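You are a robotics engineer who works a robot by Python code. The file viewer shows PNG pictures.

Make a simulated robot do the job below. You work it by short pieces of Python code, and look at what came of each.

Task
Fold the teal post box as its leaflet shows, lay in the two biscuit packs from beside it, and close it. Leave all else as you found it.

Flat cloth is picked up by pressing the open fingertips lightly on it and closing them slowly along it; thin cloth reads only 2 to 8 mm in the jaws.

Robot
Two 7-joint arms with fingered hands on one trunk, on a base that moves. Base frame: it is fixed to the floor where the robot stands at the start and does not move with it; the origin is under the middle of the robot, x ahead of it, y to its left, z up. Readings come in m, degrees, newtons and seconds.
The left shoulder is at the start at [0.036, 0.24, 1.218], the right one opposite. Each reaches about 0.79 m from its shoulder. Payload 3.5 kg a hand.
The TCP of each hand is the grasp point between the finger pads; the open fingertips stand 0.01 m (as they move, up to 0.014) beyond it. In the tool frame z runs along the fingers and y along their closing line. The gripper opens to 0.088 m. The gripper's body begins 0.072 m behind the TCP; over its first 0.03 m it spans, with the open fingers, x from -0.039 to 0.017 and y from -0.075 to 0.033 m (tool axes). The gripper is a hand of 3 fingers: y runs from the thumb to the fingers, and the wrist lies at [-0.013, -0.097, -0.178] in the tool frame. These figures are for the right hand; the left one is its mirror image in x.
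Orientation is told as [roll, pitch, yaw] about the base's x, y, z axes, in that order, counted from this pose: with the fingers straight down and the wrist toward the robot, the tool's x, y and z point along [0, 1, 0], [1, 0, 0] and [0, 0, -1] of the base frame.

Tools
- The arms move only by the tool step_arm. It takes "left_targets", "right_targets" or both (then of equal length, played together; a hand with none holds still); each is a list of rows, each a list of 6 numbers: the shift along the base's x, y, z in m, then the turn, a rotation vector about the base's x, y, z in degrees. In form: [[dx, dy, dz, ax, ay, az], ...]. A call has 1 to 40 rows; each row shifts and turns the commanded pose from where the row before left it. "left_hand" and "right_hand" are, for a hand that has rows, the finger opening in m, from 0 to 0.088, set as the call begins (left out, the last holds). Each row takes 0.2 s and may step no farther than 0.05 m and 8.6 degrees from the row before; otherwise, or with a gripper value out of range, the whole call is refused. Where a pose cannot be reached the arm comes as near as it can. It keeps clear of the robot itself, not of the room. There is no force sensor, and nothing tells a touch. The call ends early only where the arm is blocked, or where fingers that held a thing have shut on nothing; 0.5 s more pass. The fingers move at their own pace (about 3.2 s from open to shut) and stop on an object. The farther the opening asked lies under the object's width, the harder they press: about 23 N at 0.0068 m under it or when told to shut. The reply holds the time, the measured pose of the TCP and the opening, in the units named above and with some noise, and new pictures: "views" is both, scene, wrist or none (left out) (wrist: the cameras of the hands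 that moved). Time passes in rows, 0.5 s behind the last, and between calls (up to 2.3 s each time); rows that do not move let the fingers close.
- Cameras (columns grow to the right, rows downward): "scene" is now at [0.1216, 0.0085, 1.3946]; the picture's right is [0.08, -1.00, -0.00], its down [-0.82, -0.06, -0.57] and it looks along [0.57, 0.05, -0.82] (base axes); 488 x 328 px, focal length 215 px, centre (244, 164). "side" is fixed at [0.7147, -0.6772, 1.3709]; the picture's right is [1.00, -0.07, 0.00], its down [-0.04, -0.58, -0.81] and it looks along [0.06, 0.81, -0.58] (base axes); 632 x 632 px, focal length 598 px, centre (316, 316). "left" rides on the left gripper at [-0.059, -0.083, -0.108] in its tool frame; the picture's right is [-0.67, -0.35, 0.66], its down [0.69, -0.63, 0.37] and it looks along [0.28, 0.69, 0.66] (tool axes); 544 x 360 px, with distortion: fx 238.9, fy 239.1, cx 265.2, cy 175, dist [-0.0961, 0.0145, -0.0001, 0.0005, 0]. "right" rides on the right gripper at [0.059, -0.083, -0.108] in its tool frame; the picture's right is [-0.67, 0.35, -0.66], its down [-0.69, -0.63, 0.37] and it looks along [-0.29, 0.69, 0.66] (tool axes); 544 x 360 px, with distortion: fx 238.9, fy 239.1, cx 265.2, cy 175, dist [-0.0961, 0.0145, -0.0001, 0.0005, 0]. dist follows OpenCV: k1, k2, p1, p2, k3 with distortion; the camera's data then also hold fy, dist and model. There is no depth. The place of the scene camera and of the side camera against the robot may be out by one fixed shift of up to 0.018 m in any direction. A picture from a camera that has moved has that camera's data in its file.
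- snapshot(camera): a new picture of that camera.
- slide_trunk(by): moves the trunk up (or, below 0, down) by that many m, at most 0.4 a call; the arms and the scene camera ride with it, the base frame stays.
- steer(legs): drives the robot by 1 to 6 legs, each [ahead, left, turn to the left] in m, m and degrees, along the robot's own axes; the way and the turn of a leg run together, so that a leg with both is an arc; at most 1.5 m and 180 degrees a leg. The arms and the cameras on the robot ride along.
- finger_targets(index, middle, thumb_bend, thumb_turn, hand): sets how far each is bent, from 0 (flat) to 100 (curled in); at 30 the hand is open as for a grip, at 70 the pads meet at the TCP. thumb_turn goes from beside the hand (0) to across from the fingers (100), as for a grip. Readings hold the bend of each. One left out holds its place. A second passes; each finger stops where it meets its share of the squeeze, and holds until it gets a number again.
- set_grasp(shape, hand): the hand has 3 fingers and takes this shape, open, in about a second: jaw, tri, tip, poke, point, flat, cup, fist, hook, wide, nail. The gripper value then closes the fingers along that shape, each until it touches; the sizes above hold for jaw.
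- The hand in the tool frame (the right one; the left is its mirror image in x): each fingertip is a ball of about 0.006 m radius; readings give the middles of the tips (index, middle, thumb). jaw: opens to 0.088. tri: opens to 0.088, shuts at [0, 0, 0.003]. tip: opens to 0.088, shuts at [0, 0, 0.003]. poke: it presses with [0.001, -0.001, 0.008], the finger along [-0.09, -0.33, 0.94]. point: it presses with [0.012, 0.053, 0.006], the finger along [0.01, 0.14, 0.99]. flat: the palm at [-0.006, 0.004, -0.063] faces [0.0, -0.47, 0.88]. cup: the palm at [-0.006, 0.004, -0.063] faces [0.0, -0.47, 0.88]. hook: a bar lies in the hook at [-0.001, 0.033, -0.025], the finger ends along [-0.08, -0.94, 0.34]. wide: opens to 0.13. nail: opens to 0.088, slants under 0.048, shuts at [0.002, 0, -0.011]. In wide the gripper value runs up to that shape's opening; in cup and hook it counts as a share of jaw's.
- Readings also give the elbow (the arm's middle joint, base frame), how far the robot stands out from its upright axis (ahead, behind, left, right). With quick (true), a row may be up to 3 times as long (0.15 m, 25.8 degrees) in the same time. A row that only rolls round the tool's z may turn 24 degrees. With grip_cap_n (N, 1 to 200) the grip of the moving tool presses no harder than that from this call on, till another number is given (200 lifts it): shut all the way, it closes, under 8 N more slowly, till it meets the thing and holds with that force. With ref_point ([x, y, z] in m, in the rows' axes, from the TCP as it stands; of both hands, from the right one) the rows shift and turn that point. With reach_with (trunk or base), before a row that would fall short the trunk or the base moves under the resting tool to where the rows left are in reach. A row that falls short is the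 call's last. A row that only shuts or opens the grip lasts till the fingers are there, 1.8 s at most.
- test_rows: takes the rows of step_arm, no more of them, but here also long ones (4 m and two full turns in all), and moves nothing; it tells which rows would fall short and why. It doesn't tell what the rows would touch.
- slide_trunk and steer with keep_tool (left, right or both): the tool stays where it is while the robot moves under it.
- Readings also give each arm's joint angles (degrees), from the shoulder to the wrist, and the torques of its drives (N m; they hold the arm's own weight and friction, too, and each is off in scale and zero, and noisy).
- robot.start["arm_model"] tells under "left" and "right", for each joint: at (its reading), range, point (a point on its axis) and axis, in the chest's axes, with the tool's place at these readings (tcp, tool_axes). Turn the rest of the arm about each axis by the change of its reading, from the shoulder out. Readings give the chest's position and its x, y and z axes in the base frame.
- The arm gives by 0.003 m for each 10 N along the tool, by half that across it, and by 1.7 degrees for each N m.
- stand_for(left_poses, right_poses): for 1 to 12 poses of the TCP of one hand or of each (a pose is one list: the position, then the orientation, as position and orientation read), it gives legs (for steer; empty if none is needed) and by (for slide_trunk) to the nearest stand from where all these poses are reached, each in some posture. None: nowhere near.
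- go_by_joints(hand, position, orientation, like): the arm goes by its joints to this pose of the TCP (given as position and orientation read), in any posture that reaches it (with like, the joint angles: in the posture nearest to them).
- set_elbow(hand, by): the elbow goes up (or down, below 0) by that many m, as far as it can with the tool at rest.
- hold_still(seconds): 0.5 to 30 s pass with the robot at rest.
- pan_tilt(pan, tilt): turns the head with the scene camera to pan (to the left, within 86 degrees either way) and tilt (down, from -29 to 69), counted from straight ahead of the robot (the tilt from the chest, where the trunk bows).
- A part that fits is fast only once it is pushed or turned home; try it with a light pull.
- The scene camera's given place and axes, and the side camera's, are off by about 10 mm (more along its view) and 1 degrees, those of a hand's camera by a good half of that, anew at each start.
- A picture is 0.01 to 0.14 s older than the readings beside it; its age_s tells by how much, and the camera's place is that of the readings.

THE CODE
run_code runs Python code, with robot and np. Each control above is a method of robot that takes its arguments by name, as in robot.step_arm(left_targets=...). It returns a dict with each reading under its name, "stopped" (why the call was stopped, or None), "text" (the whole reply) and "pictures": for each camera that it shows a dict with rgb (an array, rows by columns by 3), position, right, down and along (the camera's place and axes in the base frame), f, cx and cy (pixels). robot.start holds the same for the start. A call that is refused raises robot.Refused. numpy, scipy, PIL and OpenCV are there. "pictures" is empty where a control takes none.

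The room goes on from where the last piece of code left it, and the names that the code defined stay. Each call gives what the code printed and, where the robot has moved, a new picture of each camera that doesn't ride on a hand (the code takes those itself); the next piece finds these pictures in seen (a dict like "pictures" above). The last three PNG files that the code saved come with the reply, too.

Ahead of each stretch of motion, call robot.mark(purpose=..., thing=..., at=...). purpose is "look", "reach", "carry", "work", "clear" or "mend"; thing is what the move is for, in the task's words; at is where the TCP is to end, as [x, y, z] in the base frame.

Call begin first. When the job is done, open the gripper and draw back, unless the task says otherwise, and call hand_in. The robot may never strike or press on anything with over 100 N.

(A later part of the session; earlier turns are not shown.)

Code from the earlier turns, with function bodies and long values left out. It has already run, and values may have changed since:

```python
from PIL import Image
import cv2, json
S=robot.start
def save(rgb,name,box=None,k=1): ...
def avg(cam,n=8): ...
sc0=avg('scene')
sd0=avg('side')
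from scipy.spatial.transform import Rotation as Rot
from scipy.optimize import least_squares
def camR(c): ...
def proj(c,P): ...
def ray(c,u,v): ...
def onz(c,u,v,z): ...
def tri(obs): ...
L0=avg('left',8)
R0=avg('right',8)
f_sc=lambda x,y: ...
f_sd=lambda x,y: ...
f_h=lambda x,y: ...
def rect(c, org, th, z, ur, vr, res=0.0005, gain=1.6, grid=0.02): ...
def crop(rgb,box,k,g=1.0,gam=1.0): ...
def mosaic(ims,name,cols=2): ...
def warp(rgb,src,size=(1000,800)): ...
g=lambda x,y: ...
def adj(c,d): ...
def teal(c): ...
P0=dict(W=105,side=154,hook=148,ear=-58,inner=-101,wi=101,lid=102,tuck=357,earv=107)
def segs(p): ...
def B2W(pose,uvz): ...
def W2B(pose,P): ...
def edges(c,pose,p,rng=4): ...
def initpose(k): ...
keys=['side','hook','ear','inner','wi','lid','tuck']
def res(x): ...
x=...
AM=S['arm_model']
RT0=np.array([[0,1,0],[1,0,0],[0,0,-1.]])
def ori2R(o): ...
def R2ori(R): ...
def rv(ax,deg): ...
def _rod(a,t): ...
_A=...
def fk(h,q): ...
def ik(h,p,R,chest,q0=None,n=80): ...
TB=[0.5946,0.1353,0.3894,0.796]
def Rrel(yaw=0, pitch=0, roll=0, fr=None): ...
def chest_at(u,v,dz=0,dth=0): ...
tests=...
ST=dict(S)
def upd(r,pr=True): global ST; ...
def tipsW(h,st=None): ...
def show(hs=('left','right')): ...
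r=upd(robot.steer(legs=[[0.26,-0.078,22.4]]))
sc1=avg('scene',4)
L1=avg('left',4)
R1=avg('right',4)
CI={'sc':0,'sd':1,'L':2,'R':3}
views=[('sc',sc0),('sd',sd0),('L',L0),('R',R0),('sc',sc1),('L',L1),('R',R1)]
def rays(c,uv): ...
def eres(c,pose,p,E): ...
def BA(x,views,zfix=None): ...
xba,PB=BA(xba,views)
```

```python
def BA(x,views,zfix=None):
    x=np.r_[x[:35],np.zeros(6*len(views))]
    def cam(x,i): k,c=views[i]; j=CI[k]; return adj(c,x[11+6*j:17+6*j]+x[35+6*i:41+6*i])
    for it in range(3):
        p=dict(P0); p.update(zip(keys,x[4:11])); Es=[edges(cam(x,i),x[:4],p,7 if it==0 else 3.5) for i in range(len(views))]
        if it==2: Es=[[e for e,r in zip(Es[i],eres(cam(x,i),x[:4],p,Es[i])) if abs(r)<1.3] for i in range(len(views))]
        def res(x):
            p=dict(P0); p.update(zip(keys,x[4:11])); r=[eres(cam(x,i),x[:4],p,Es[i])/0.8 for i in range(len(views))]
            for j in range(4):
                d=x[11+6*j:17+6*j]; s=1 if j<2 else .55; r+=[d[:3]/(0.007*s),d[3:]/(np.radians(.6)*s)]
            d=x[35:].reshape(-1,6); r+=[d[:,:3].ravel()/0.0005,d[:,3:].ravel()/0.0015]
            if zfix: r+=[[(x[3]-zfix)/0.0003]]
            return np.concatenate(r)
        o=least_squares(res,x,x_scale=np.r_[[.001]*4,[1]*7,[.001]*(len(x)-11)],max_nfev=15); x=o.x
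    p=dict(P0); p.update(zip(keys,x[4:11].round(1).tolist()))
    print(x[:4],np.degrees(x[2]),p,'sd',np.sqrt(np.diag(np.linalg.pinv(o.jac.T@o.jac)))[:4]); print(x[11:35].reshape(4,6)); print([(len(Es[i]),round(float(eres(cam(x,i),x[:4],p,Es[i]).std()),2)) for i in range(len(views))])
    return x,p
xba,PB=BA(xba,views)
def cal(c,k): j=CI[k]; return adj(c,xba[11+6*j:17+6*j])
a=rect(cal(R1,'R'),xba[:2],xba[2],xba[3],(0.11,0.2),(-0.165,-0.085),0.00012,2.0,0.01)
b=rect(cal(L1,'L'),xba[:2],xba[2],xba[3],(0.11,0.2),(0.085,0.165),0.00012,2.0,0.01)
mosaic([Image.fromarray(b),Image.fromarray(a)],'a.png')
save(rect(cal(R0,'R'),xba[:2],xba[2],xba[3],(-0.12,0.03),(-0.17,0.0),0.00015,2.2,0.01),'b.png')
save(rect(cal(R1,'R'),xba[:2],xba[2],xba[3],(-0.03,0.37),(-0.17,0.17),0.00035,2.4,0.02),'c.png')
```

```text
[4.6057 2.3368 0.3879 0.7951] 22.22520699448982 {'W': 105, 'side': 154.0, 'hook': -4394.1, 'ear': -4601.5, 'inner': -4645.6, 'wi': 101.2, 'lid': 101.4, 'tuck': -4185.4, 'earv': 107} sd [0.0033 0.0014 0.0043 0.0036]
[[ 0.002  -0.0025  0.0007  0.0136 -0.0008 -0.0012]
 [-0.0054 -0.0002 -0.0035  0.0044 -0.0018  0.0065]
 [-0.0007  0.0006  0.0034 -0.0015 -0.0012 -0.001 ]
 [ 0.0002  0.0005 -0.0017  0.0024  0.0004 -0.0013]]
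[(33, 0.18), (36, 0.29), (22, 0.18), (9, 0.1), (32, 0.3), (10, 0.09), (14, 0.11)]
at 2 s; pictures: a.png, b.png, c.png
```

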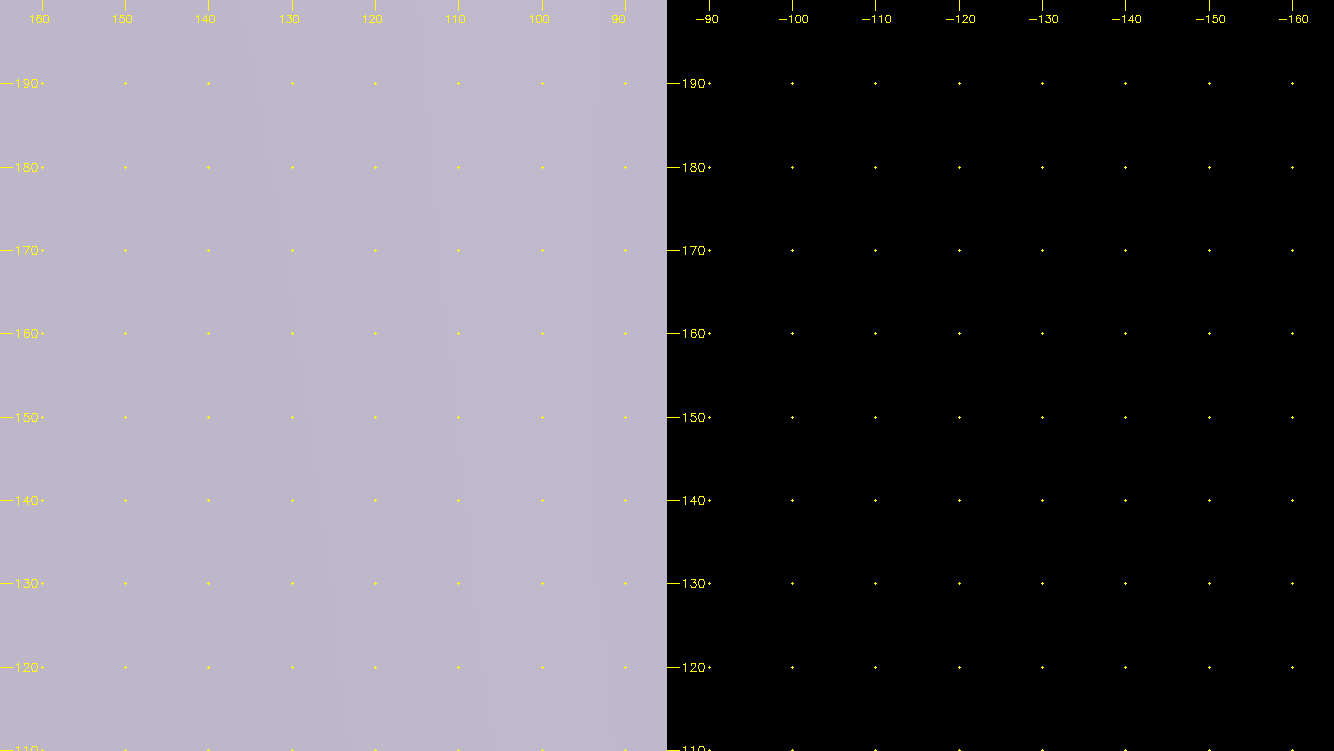

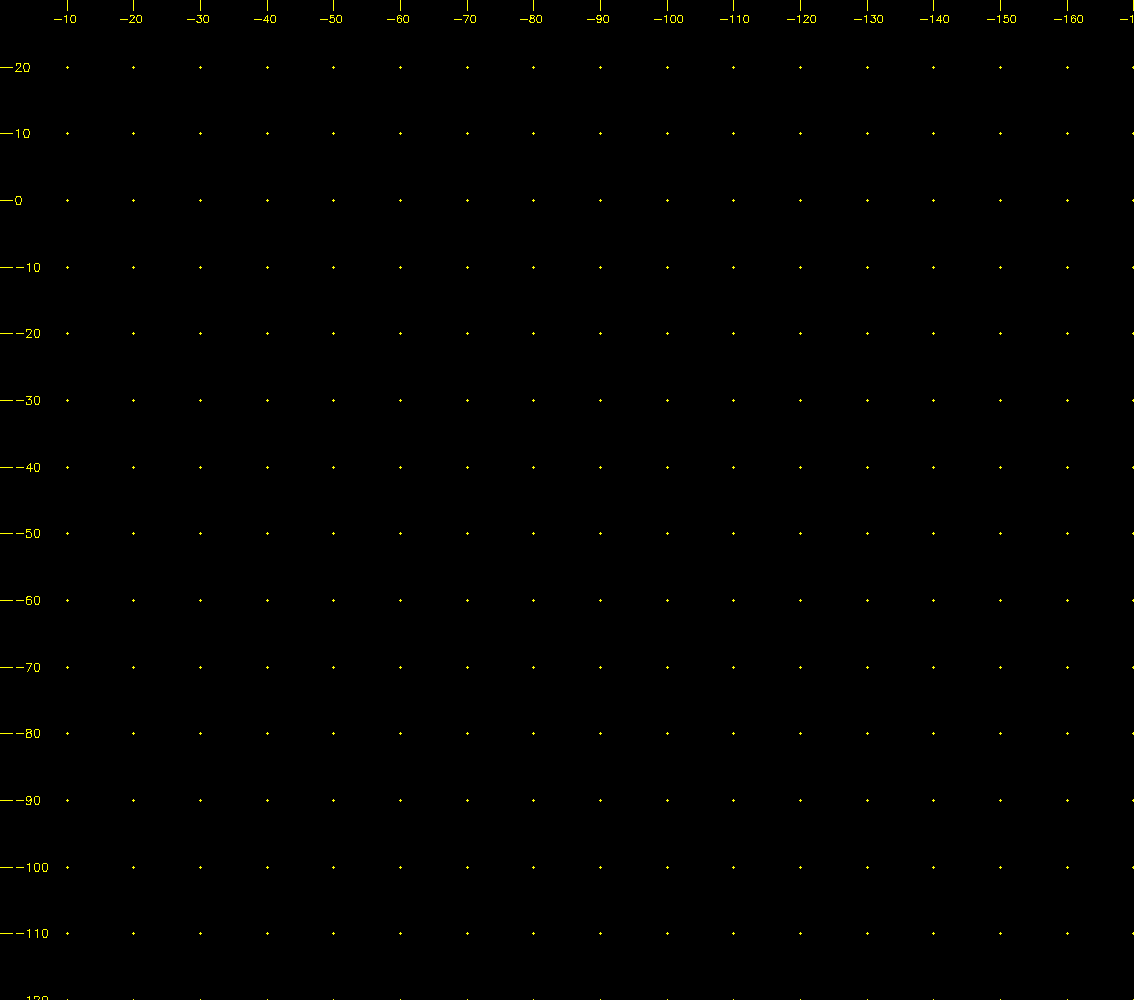

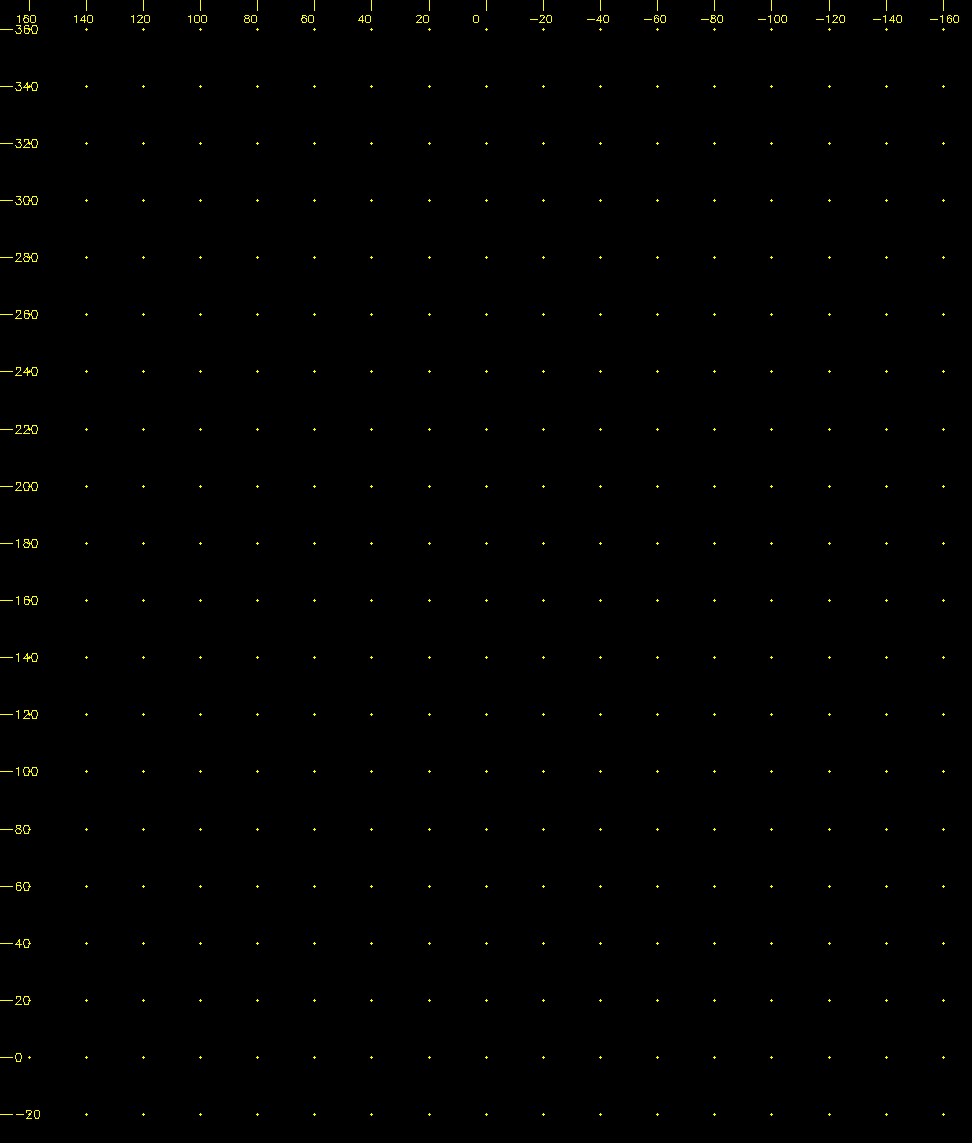

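```python
def BA(x,views,zfix=None):
    x=np.r_[x[:35],np.zeros(6*len(views))]
    def cam(x,i): k,c=views[i]; j=CI[k]; return adj(c,x[11+6*j:17+6*j]+x[35+6*i:41+6*i])
    for it in range(3):
        p=dict(P0); p.update(zip(keys,x[4:11])); Es=[edges(cam(x,i),x[:4],p,7 if it==0 else 3.5) for i in range(len(views))]
        if it==2: Es=[[e for e,r in zip(Es[i],eres(cam(x,i),x[:4],p,Es[i])) if abs(r)<1.3] for i in range(len(views))]
        def res(x):
            p=dict(P0); p.update(zip(keys,x[4:11])); r=[eres(cam(x,i),x[:4],p,Es[i])/0.8 for i in range(len(views))]+[[(p['ear']+58)/.1]]
            for j in range(4):
                d=x[11+6*j:17+6*j]; s=1 if j<2 else .55; r+=[d[:3]/(0.007*s),d[3:]/(np.radians(.6)*s)]
            d=x[35:].reshape(-1,6); r+=[d[:,:3].ravel()/0.0005,d[:,3:].ravel()/0.0015]
            if zfix: r+=[[(x[3]-zfix)/0.0003]]
            return np.concatenate(r)
        o=least_squares(res,x,x_scale=np.r_[[.001]*4,[1]*7,[.001]*(len(x)-11)],max_nfev=15); x=o.x
    p=dict(P0); p.update(zip(keys,x[4:11].round(1).tolist()))
    print(x[:4],np.degrees(x[2]),p,'sd',np.sqrt(np.diag(np.linalg.pinv(o.jac.T@o.jac)))[:4]); print(x[11:35].reshape(4,6)); print([(len(Es[i]),round(float(eres(cam(x,i),x[:4],p,Es[i]).std()),2)) for i in range(len(views))])
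    return x,p
xba,PB=BA(x,views)
a=rect(cal(R1,'R'),xba[:2],xba[2],xba[3],(0.11,0.2),(-0.165,-0.085),0.00015,2.0,0.01)
b=rect(cal(L1,'L'),xba[:2],xba[2],xba[3],(0.11,0.2),(0.085,0.165),0.00015,2.0,0.01)
mosaic([Image.fromarray(b),Image.fromarray(a)],'a.png')
save(rect(cal(R0,'R'),xba[:2],xba[2],xba[3],(-0.12,0.03),(-0.17,0.0),0.00018,2.2,0.01),'b.png')
save(rect(cal(R1,'R'),xba[:2],xba[2],xba[3],(-0.03,0.37),(-0.17,0.17),0.0004,2.4,0.02),'c.png')
```

```text
[0.5949 0.1386 0.3916 0.7947] 22.438632164929874 {'W': 105, 'side': 153.4, 'hook': 149.4, 'ear': -58.0, 'inner': -102.0, 'wi': 100.9, 'lid': 100.8, 'tuck': 358.3, 'earv': 107} sd [0.002  0.0021 0.0028 0.0029]
[[ 0.0055 -0.0033 -0.001   0.0125  0.0033 -0.0032]
 [-0.0081 -0.0057 -0.0103 -0.0058  0.0043  0.0009]
 [-0.0006  0.0032  0.0033  0.0011  0.0002 -0.0031]
 [-0.0024  0.0006 -0.0012  0.0088 -0.002  -0.0029]]
[(106, 0.16), (108, 0.22), (86, 0.3), (50, 0.31), (102, 0.19), (38, 0.14), (57, 0.11)]
at 2 s; pictures: a.png, b.png, c.png
```

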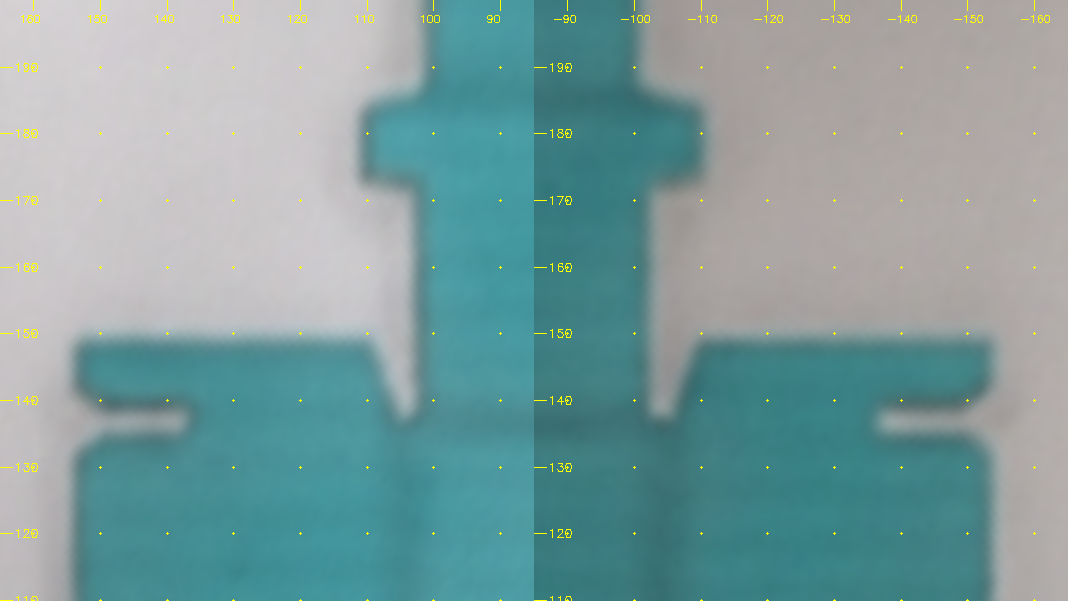

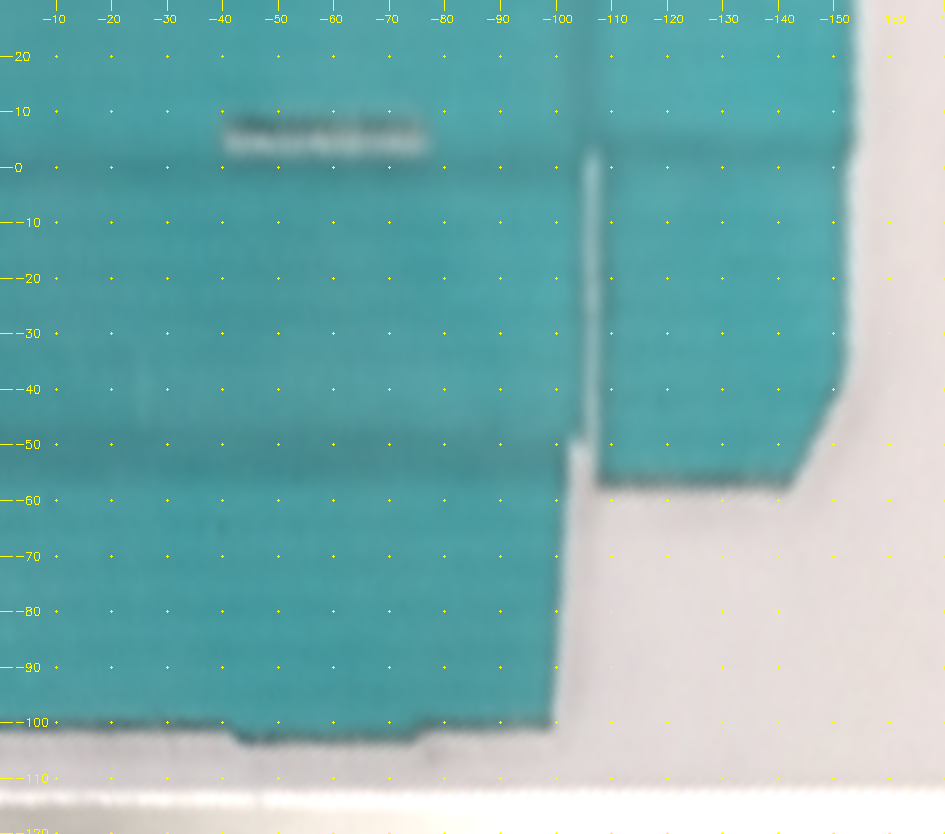

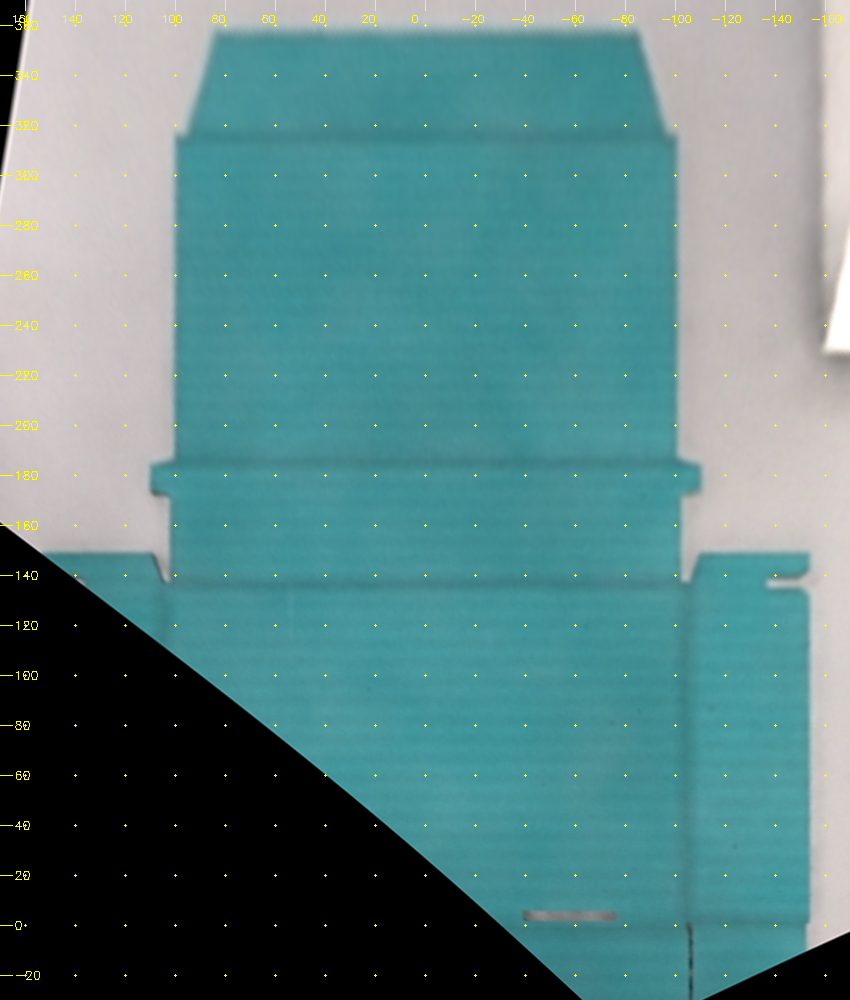

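```python
TB=[float(xba[0]),float(xba[1]),float(xba[2]),0.7935]   # table frame, z = table top (to be refined by touch)
BX=list(TB)                                            # frame of the blank
def read(n=6):
    rs=[robot.snapshot(camera='scene') for i in range(n)]
    return rs
rs=read(3); print(rs[0].keys()); print(rs[0]['text'])
CMD={}
def sync(h): CMD[h]=(np.array(ST[h+'_position'],float),ori2R(ST[h+'_orientation']))
sync('left');sync('right')
def pose(uvz,ypr,pt=(0,0,0),fr=None):
    fr=fr or BX; R=Rrel(*ypr,fr=fr) if len(np.shape(ypr))==1 else ypr
    return B2W(fr,[uvz])[0]-R@(np.array(pt,float)/1000),R
def seg(a,b,step=0.035,rot=7.5,pt=(0,0,0),n=None,ease=False):
    pt=np.array(pt,float)/1000; pa=a[0]+a[1]@pt; pb=b[0]+b[1]@pt; w=Rot.from_matrix(b[1]@a[1].T).as_rotvec()
    k=1.25 if ease else 1
    n=n or max(1,int(np.ceil(k*max(np.linalg.norm(pb-pa)/step,np.degrees(np.linalg.norm(w))/rot))))
    out=[]
    for i in range(1,n+1):
        t=i/n
        if ease: t=0.5*t+0.5*(3*t*t-2*t**3)
        R=Rot.from_rotvec(w*t).as_matrix()@a[1]; out.append((pa+(pb-pa)*t-R@pt,R))
    return out
def flow(h,wps,step=0.035,rot=7.0,n=None,sm=0.25,start=None):
    # rounded, eased path through waypoints
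    ps=[start or CMD[h]]+list(wps); D=[ps[0]]
    for a,b in zip(ps[:-1],ps[1:]): D+=seg(a,b,step/20,rot/20)
    P=np.array([d[0] for d in D]); Q=Rot.from_matrix(np.array([d[1] for d in D])).as_quat()
    for i in range(1,len(Q)):
        if Q[i]@Q[i-1]<0: Q[i]*=-1
    X=np.c_[P,Q]; k=min(int(sm*40),len(X)-1)
    if k>0 and len(wps)>1:
        Y=np.r_[2*X[0]-X[k:0:-1],X,2*X[-1]-X[-2:-k-2:-1]]; X=np.stack([np.convolve(Y[:,j],np.ones(2*k+1)/(2*k+1),'valid') for j in range(7)],1)
    n=n or max(1,int(np.ceil(1.2*(len(D)-1)/20))); out=[]
    for i in range(1,n+1):
        t=i/n; t=0.6*t+0.4*(3*t*t-2*t**3); s=t*(len(X)-1); j=min(int(s),len(X)-2); x=X[j]+(X[j+1]-X[j])*(s-j)
        out.append((x[:3],Rot.from_quat(x[3:]).as_matrix()))
    out[-1]=ps[-1]
    return out
def torows(a,ps):
    rows=[]
    for b in ps: rows.append(np.r_[b[0]-a[0],np.degrees(Rot.from_matrix(b[1]@a[1].T).as_rotvec())].round(6).tolist()); a=b
    return rows
def both(wl,wr,**k):
    n=max(len(flow('left',wl,**k)),len(flow('right',wr,**k))); return dict(left=flow('left',wl,n=n,**k),right=flow('right',wr,n=n,**k))
def test(left=None,right=None):
    n=max(len(left or []),len(right or [])); kw={}
    for h,p in (('left',left),('right',right)):
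        if p: kw[h+'_targets']=torows(CMD[h],p+[p[-1]]*(n-len(p)))[:40]
    print(n,'rows:',robot.test_rows(**kw)['text'])
def go(left=None,right=None,lh=None,rh=None,pr=True,**ex):
    n=max(len(left or []),len(right or [])); P={h:p+[p[-1]]*(n-len(p)) for h,p in (('left',left),('right',right)) if p}
    for s in range(0,n,40):
        kw={h+'_targets':torows(CMD[h],P[h][s:s+40]) for h in P}
        if s==0:
            if lh is not None: kw['left_hand']=lh
            if rh is not None: kw['right_hand']=rh
        r=upd(robot.step_arm(**kw,**ex),False)
        for h in P: CMD[h]=P[h][s:s+40][-1]
        if r['stopped']: print('STOPPED',r['text'][:600]); break
    if pr: show(list(P)); lag()
    return r
def lag():
    for h in CMD:
        d=W2B(TB,ST[h+'_position'])[0]-W2B(TB,CMD[h][0])[0]; w=np.degrees(Rot.from_matrix(ori2R(ST[h+'_orientation'])@CMD[h][1].T).as_rotvec())
        print('  lag',h,d.round(1),(rv([0,0,1],-np.degrees(TB[2]))@w).round(2))
def mark(p,thing,ps): robot.mark(purpose=p,thing=thing,at=[round(float(a),4) for a in ps[0]])
def chest(): return np.array(ST['chest position']),np.array(ST['chest axes']).T
holdR=pose((45,-10,18),(55,0,0)); preL=pose((155,150,45),(-82,20,0))
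m=both([preL],[pose((47,-14,45),(55,0,0)),holdR]); test(**m)
```

```text
dict_keys(['stopped', 'text', 'taken', 'pictures'])
taken
15 rows: every row is in reach
left fingertips at the last pose, as now bent (base frame): [[0.699, 0.292, 0.853], [0.712, 0.298, 0.853], [0.657, 0.375, 0.82]]
right fingertips at the last pose, as now bent (base frame): [[0.644, 0.193, 0.809], [0.658, 0.191, 0.808], [0.627, 0.095, 0.81]]
at 2 s; pictures: scene, side
```

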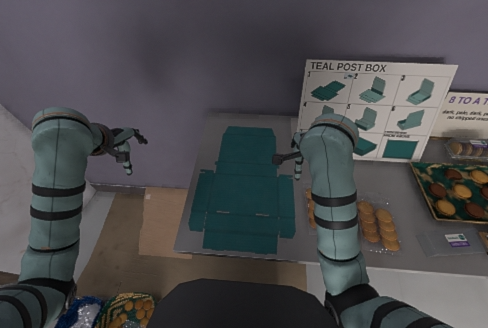

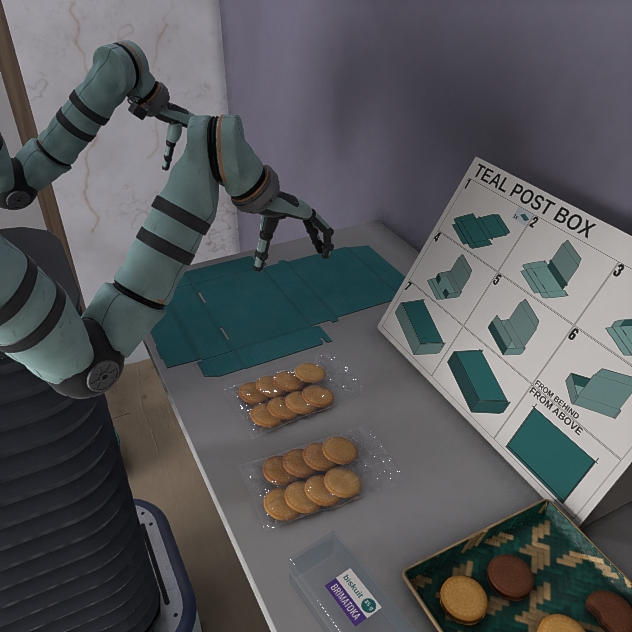

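```python
holdR=pose((45,-10,18),(55,1,0))
mark('reach','teal post box',holdR)
upd(robot.set_grasp(shape='nail',hand='left'),False)
m=both([preL],[pose((47,-14,45),(55,1,0)),holdR])
go(**m,lh=0.036,rh=0.07)
print(ST['left_fingertips'],ST['right_fingertips'],ST['chest position'])
L2=avg('left',4);R2=avg('right',4);sc2=avg('scene',4)
save(L2['rgb'],'a.png',None,2);save(R2['rgb'],'b.png',None,2); crop(sc2['rgb'],(110,90,340,270),5,1.5).save('c.png')
```

```text
t 7.6 stopped None
  left tcp [152.9 148.9  45. ] ori [0.0, -20.3, -59.7] w 0.0369 nail [62.0, 93.0, 41.0, 100.0]
     tips [[153.9, 130.0, 63.2], [158.9, 165.9, 80.8], [148.6, 174.9, 46.7]] q [35, 19, 2, 61, 106, -102, -53] tq [12.63, 4.99, 1.84, 4.29, 0.47, 0.24, -0.03]
  right tcp [ 41.4 -11.4  17.5] ori [0.1, -1.0, 77.6] w 0.07 jaw [38.0, 38.0, 39.0, 98.0]
     tips [[61.1, 24.6, 15.1], [71.4, 17.1, 16.2], [17.6, -45.9, 14.8]] q [27, 16, -43, 98, 50, -75, 18] tq [7.4, 0.41, 1.73, 2.53, 0.1, 0.03, 0.1]
  lag left [-2.1 -1.1  0. ] [-0.3  -0.04 -0.14]
  lag right [-3.6 -1.4 -0.5] [0.06 0.08 0.16]
[[-0.0016, 0.024, -0.0105], [0.0083, -0.0026, -0.0391], [-0.0007, -0.0241, -0.0107]] [[0.0044, 0.0407, 0.0031], [-0.0083, 0.0404, 0.002], [-0.0002, -0.042, 0.002]] [0.2607, -0.0277, 1.2237]
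at 8 s; pictures: scene, side, a.png, b.png, c.png
```

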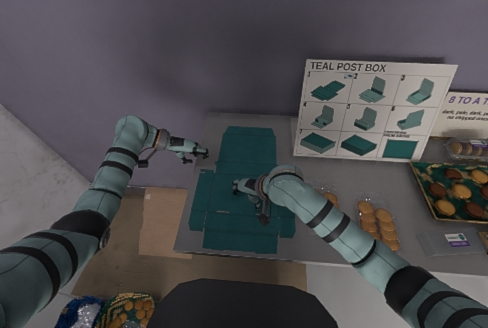

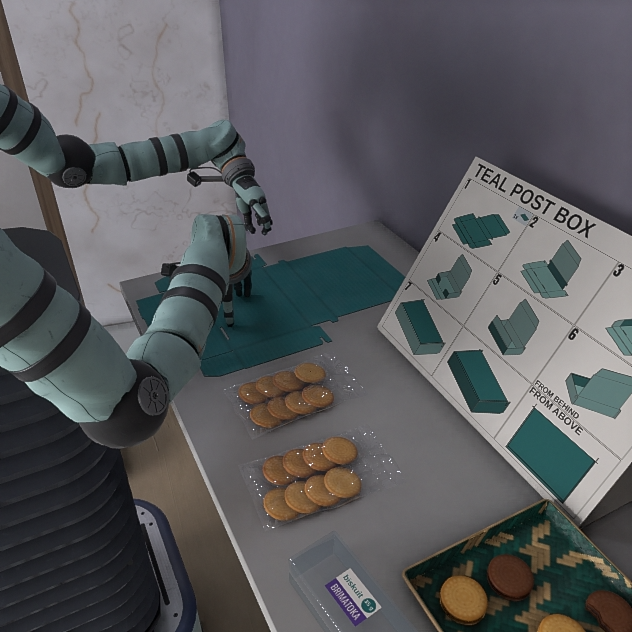

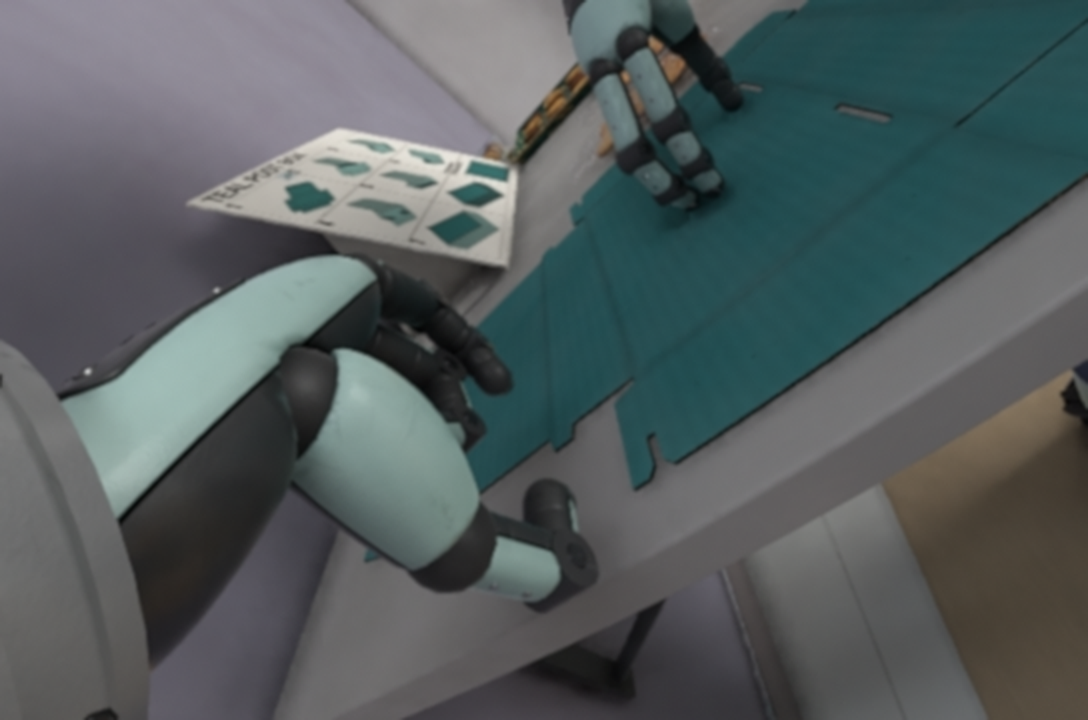

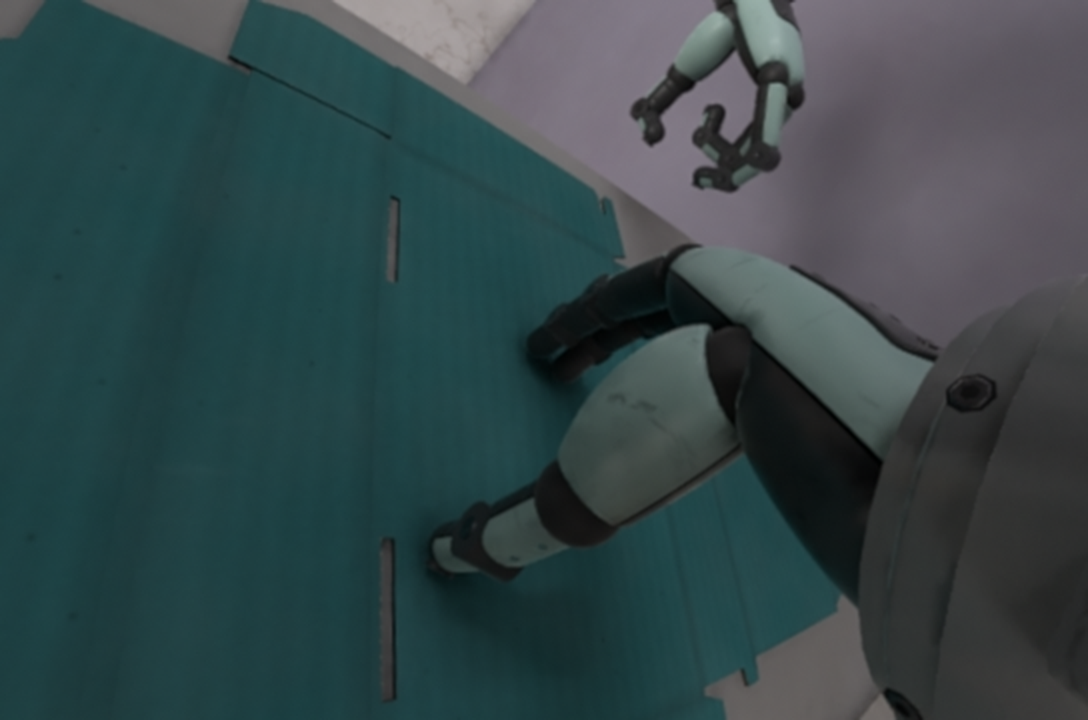

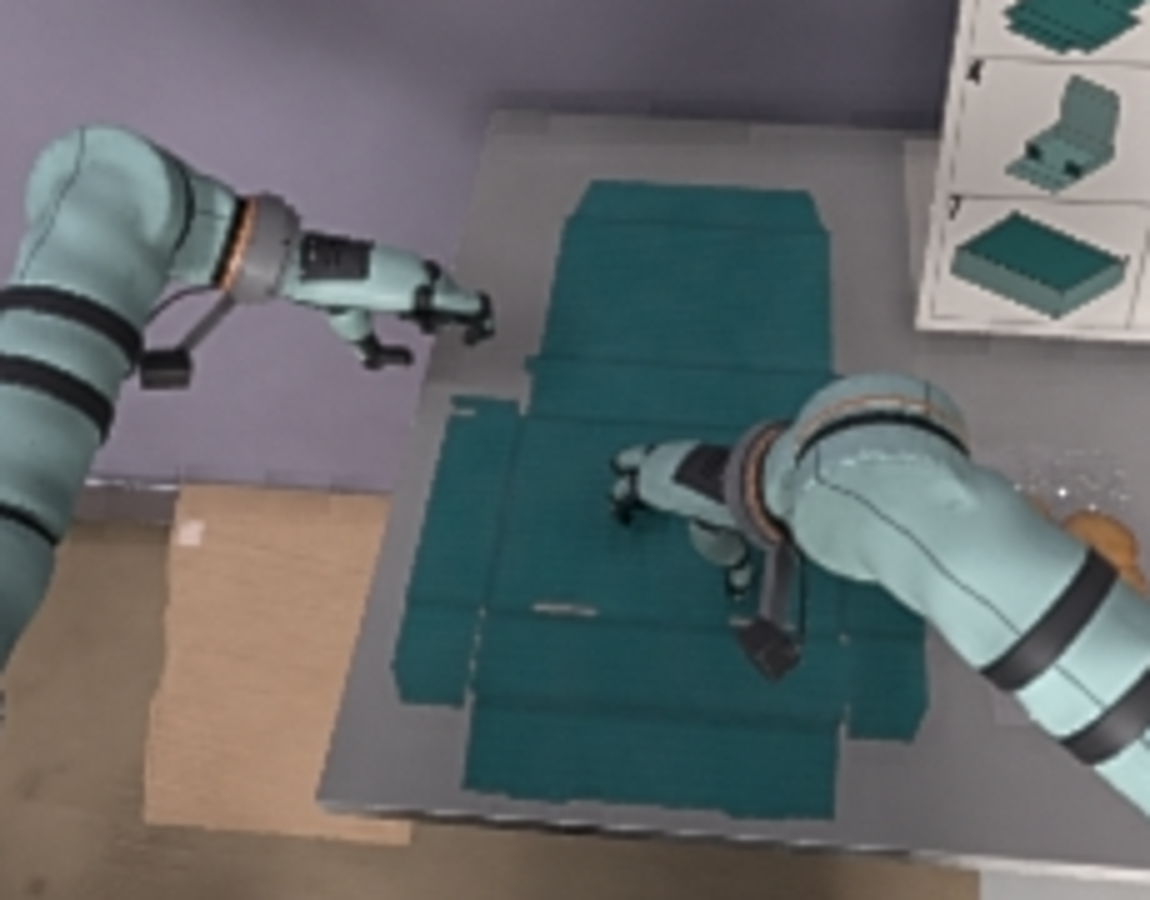

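```python
sync('left');sync('right')
views+=[('L',L2),('R',R2),('sc',sc2)]
xba,PB=BA(xba,views)
def plane(c,o,e1,e2,r1,r2,res=0.2,gain=1.6,grid=10,fr=None,gam=1):
    # picture of the plane through o (mm, frame fr) : right = e1, up = e2
    fr=fr or BX; a=np.arange(r1[0],r1[1],res); b=np.arange(r2[1],r2[0],-res); A,Bb=np.meshgrid(a,b)
    P=np.array(o,float)+A[...,None]*np.array(e1,float)+Bb[...,None]*np.array(e2,float)
    q=proj(c,B2W(fr,P.reshape(-1,3))).reshape(len(b),len(a),2).astype(np.float32)-0.5
    im=cv2.remap((np.clip(np.asarray(c['rgb'],float)*gain/255,0,1)**gam*255).astype(np.uint8),q[...,0],q[...,1],cv2.INTER_CUBIC)
    if grid:
        for y in np.arange(np.ceil(r2[0]/grid)*grid,r2[1],grid):
            yy=int(round((r2[1]-y)/res)); cv2.putText(im,'%d'%y,(2,yy+4),0,0.4,(255,255,0),1)
            for x_ in np.arange(np.ceil(r1[0]/grid)*grid,r1[1],grid): cv2.circle(im,(int(round((x_-r1[0])/res)),yy),1,(255,255,0),-1)
        for x_ in np.arange(np.ceil(r1[0]/grid)*grid,r1[1],grid): cv2.putText(im,'%d'%x_,(int((x_-r1[0])/res)-12,14),0,0.4,(255,255,0),1)
    return Image.fromarray(im)
def toolplane(c,h,x=0,r1=(-70,70),r2=(-20,100),res=0.15,**k):
    R=ori2R(ST[h+'_orientation']); Rb=rv([0,0,1],-np.degrees(TB[2]))@R; o=W2B(TB,ST[h+'_position'])[0]+Rb[:,0]*x
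    im=np.array(plane(c,o,Rb[:,1],-Rb[:,2],r1,r2,res,fr=TB,**k))
    for t in np.array(ST[h+'_fingertips'])*1000: cv2.circle(im,(int((t[1]-r1[0])/res),int((r2[1]+t[2])/res)),int(6/res),(255,0,0),1)
    return Image.fromarray(im)
R2=avg('right',10); L2=avg('left',8)
toolplane(cal(R2,'R'),'left',gain=2.2,gam=.7).save('a.png'); toolplane(cal(L2,'L'),'left',r1=(-60,40),r2=(-15,50),res=0.1,gain=2,gam=.7).save('b.png')
```

```text
[0.5934 0.1361 0.3881 0.7965] 22.239136580251017 {'W': 105, 'side': 153.2, 'hook': 149.6, 'ear': -58.0, 'inner': -102.0, 'wi': 100.9, 'lid': 100.7, 'tuck': 358.7, 'earv': 107} sd [0.0006 0.0007 0.0023 0.002 ]
[[ 0.0059 -0.0012 -0.0034  0.0137  0.005  -0.0009]
 [-0.0123 -0.0067 -0.0148 -0.0071  0.0074  0.0024]
 [ 0.0016  0.0023  0.0013  0.0047 -0.0007 -0.0027]
 [-0.0015  0.0045 -0.0022  0.0111 -0.0006  0.0013]]
[(106, 0.16), (108, 0.22), (86, 0.3), (50, 0.31), (102, 0.19), (38, 0.11), (58, 0.2), (44, 0.22), (40, 0.29), (90, 0.21)]
at 8 s; pictures: a.png, b.png
```

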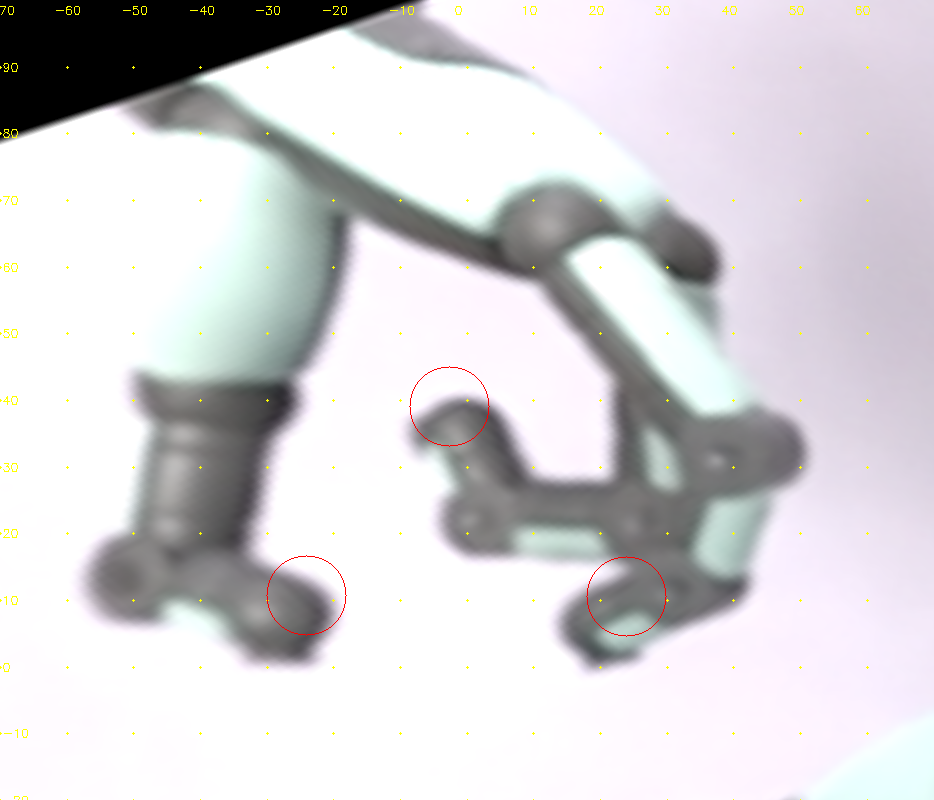

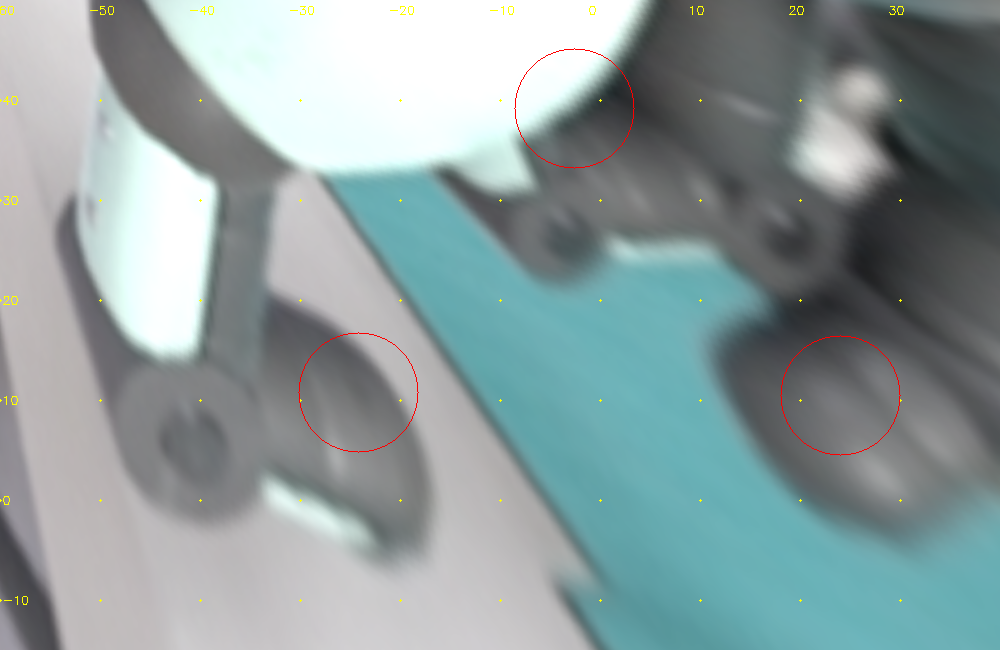

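```python
def shift(p,d,fr=None):
    return (p[0]+rv([0,0,1],np.degrees((fr or BX)[2]))@(np.array(d,float)/1000),p[1])
tgt=shift(CMD['right'],(0,0,-8))
mark('reach','teal post box',tgt)
go(right=seg(CMD['right'],tgt,n=3))
print(ST['right_fingertips'])
```

```text
t 8.7 stopped None
  right tcp [ 42.8 -10.4  17.6] ori [0.0, -0.9, 77.7] w 0.0707 jaw [38.0, 39.0, 37.0, 98.0]
     tips [[62.4, 25.6, 15.1], [72.7, 18.1, 16.2], [18.3, -45.4, 14.4]] q [27, 16, -43, 97, 50, -75, 18] tq [1.03, 3.69, -1.01, -2.8, -0.33, -1.68, -0.03]
  lag left [-0.7  0.3  0.6] [0. 0. 0.]
  lag right [1.4 1.  8.1] [-0.14 -0.03  0.1 ]
[[0.0044, 0.0407, 0.0031], [-0.0083, 0.0404, 0.002], [0.0002, -0.0428, 0.0025]]
at 9 s; pictures: scene, side
```

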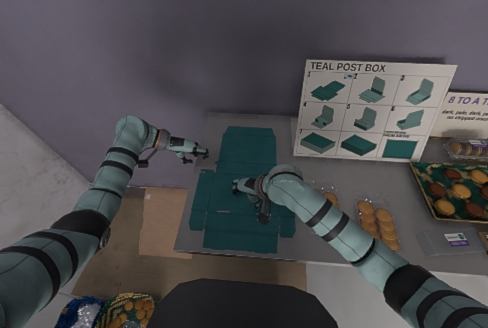

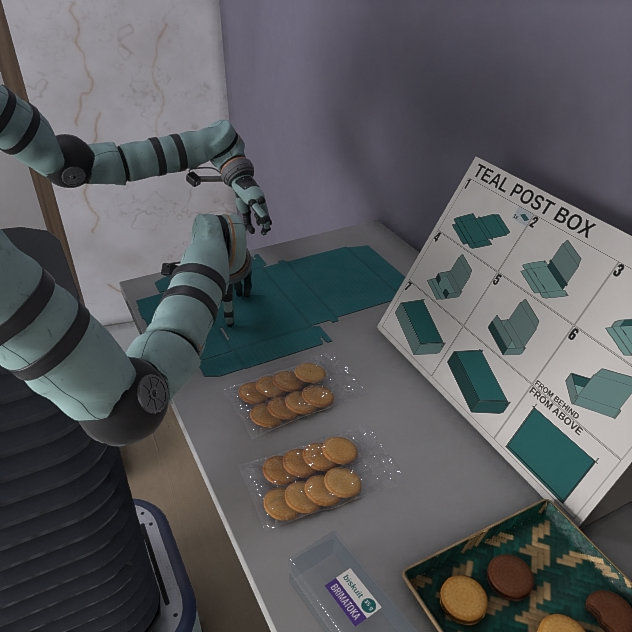

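```python
def wrench(h,tq0,st=None):
    st=st or ST; t,R,P,A=fk(h,st[h+'_joint angles']); cR=np.array(st['chest axes']).T
    J=np.vstack([np.cross(A,t-P).T,A.T]); d=-(np.array(st[h+'_joint torques'])-tq0); w=1/np.array([.5,.5,.3,.3,.06,.06,.06])
    M=np.vstack([J.T*w[:,None],np.c_[np.zeros((3,3)),np.eye(3)/0.3]]); f=np.linalg.lstsq(M,np.r_[d*w,0,0,0],rcond=None)[0]
    Rz=rv([0,0,1],-np.degrees(TB[2]))@cR; return (Rz@f[:3]).round(1),(Rz@f[3:]).round(2)
tqR0=np.array([7.4,0.41,1.73,2.53,0.1,0.03,0.1]); print(wrench('right',tqR0))
xba,PB=BA(xba,views,zfix=0.801)
toolplane(cal(R2,'R'),'left',gain=2.2,gam=.7,res=0.2).save('a.png')
def overlay(c,name=None,k=2,box=None,g=1.3,lines=None,gam=.85):
    box=box or (0,0,c['rgb'].shape[1],c['rgb'].shape[0]); im=np.array(crop(c['rgb'],box,k,g,gam))
    T=lambda P:(proj(c,P)-box[:2])*k
    for h in ('left','right'):
        for P in tipsW(h):
            d=(P-c['position'])@np.array(c['along'])
            if d>0.03: q=T(P)[0]; cv2.circle(im,(int(q[0]),int(q[1])),int(0.006*c['f']/d*k),(255,0,0),1)
    for ln in lines or []:
        ln=np.array(ln); P=np.concatenate([np.linspace(a,b,8) for a,b in zip(ln[:-1],ln[1:])]); D=P-c['position']; ok=(D@np.array(c['along']))>0.45*np.linalg.norm(D,axis=1); q=T(P)
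        for i in range(len(P)-1):
            if ok[i] and ok[i+1]: cv2.line(im,tuple(q[i].round().astype(int).tolist()),tuple(q[i+1].round().astype(int).tolist()),(255,255,0),1)
    im=Image.fromarray(im)
    if name: im.save(name)
    return im
sd2=avg('side',4)
mosaic([overlay(cal(L2,'L'),None,4,(230,0,400,150)),overlay(cal(R2,'R'),None,4,(180,150,350,300)),overlay(cal(sd2,'sd'),None,4,(160,190,330,340)),overlay(cal(sc2,'sc'),None,6,(170,130,283,230))],'b.png')
```

```text
(array([ 1.3,  1.9, 14.8]), array([0.08, 0.1 , 0.11]))
[0.5938 0.1368 0.3889 0.8009] 22.283970381894104 {'W': 105, 'side': 153.1, 'hook': 149.6, 'ear': -58.0, 'inner': -102.0, 'wi': 100.8, 'lid': 100.6, 'tuck': 358.5, 'earv': 107} sd [0.0006 0.0007 0.0022 0.0003]
[[ 0.0056 -0.0041 -0.0064  0.0138  0.0045 -0.0015]
 [-0.0118 -0.0101 -0.0158 -0.0064  0.007   0.002 ]
 [-0.0018  0.0005 -0.001   0.0039 -0.0007 -0.0028]
 [ 0.0014  0.0026 -0.0044  0.0122 -0.001   0.0014]]
[(106, 0.16), (108, 0.23), (86, 0.29), (50, 0.3), (102, 0.19), (38, 0.12), (58, 0.21), (44, 0.2), (40, 0.29), (89, 0.21)]
at 9 s; pictures: a.png, b.png
```

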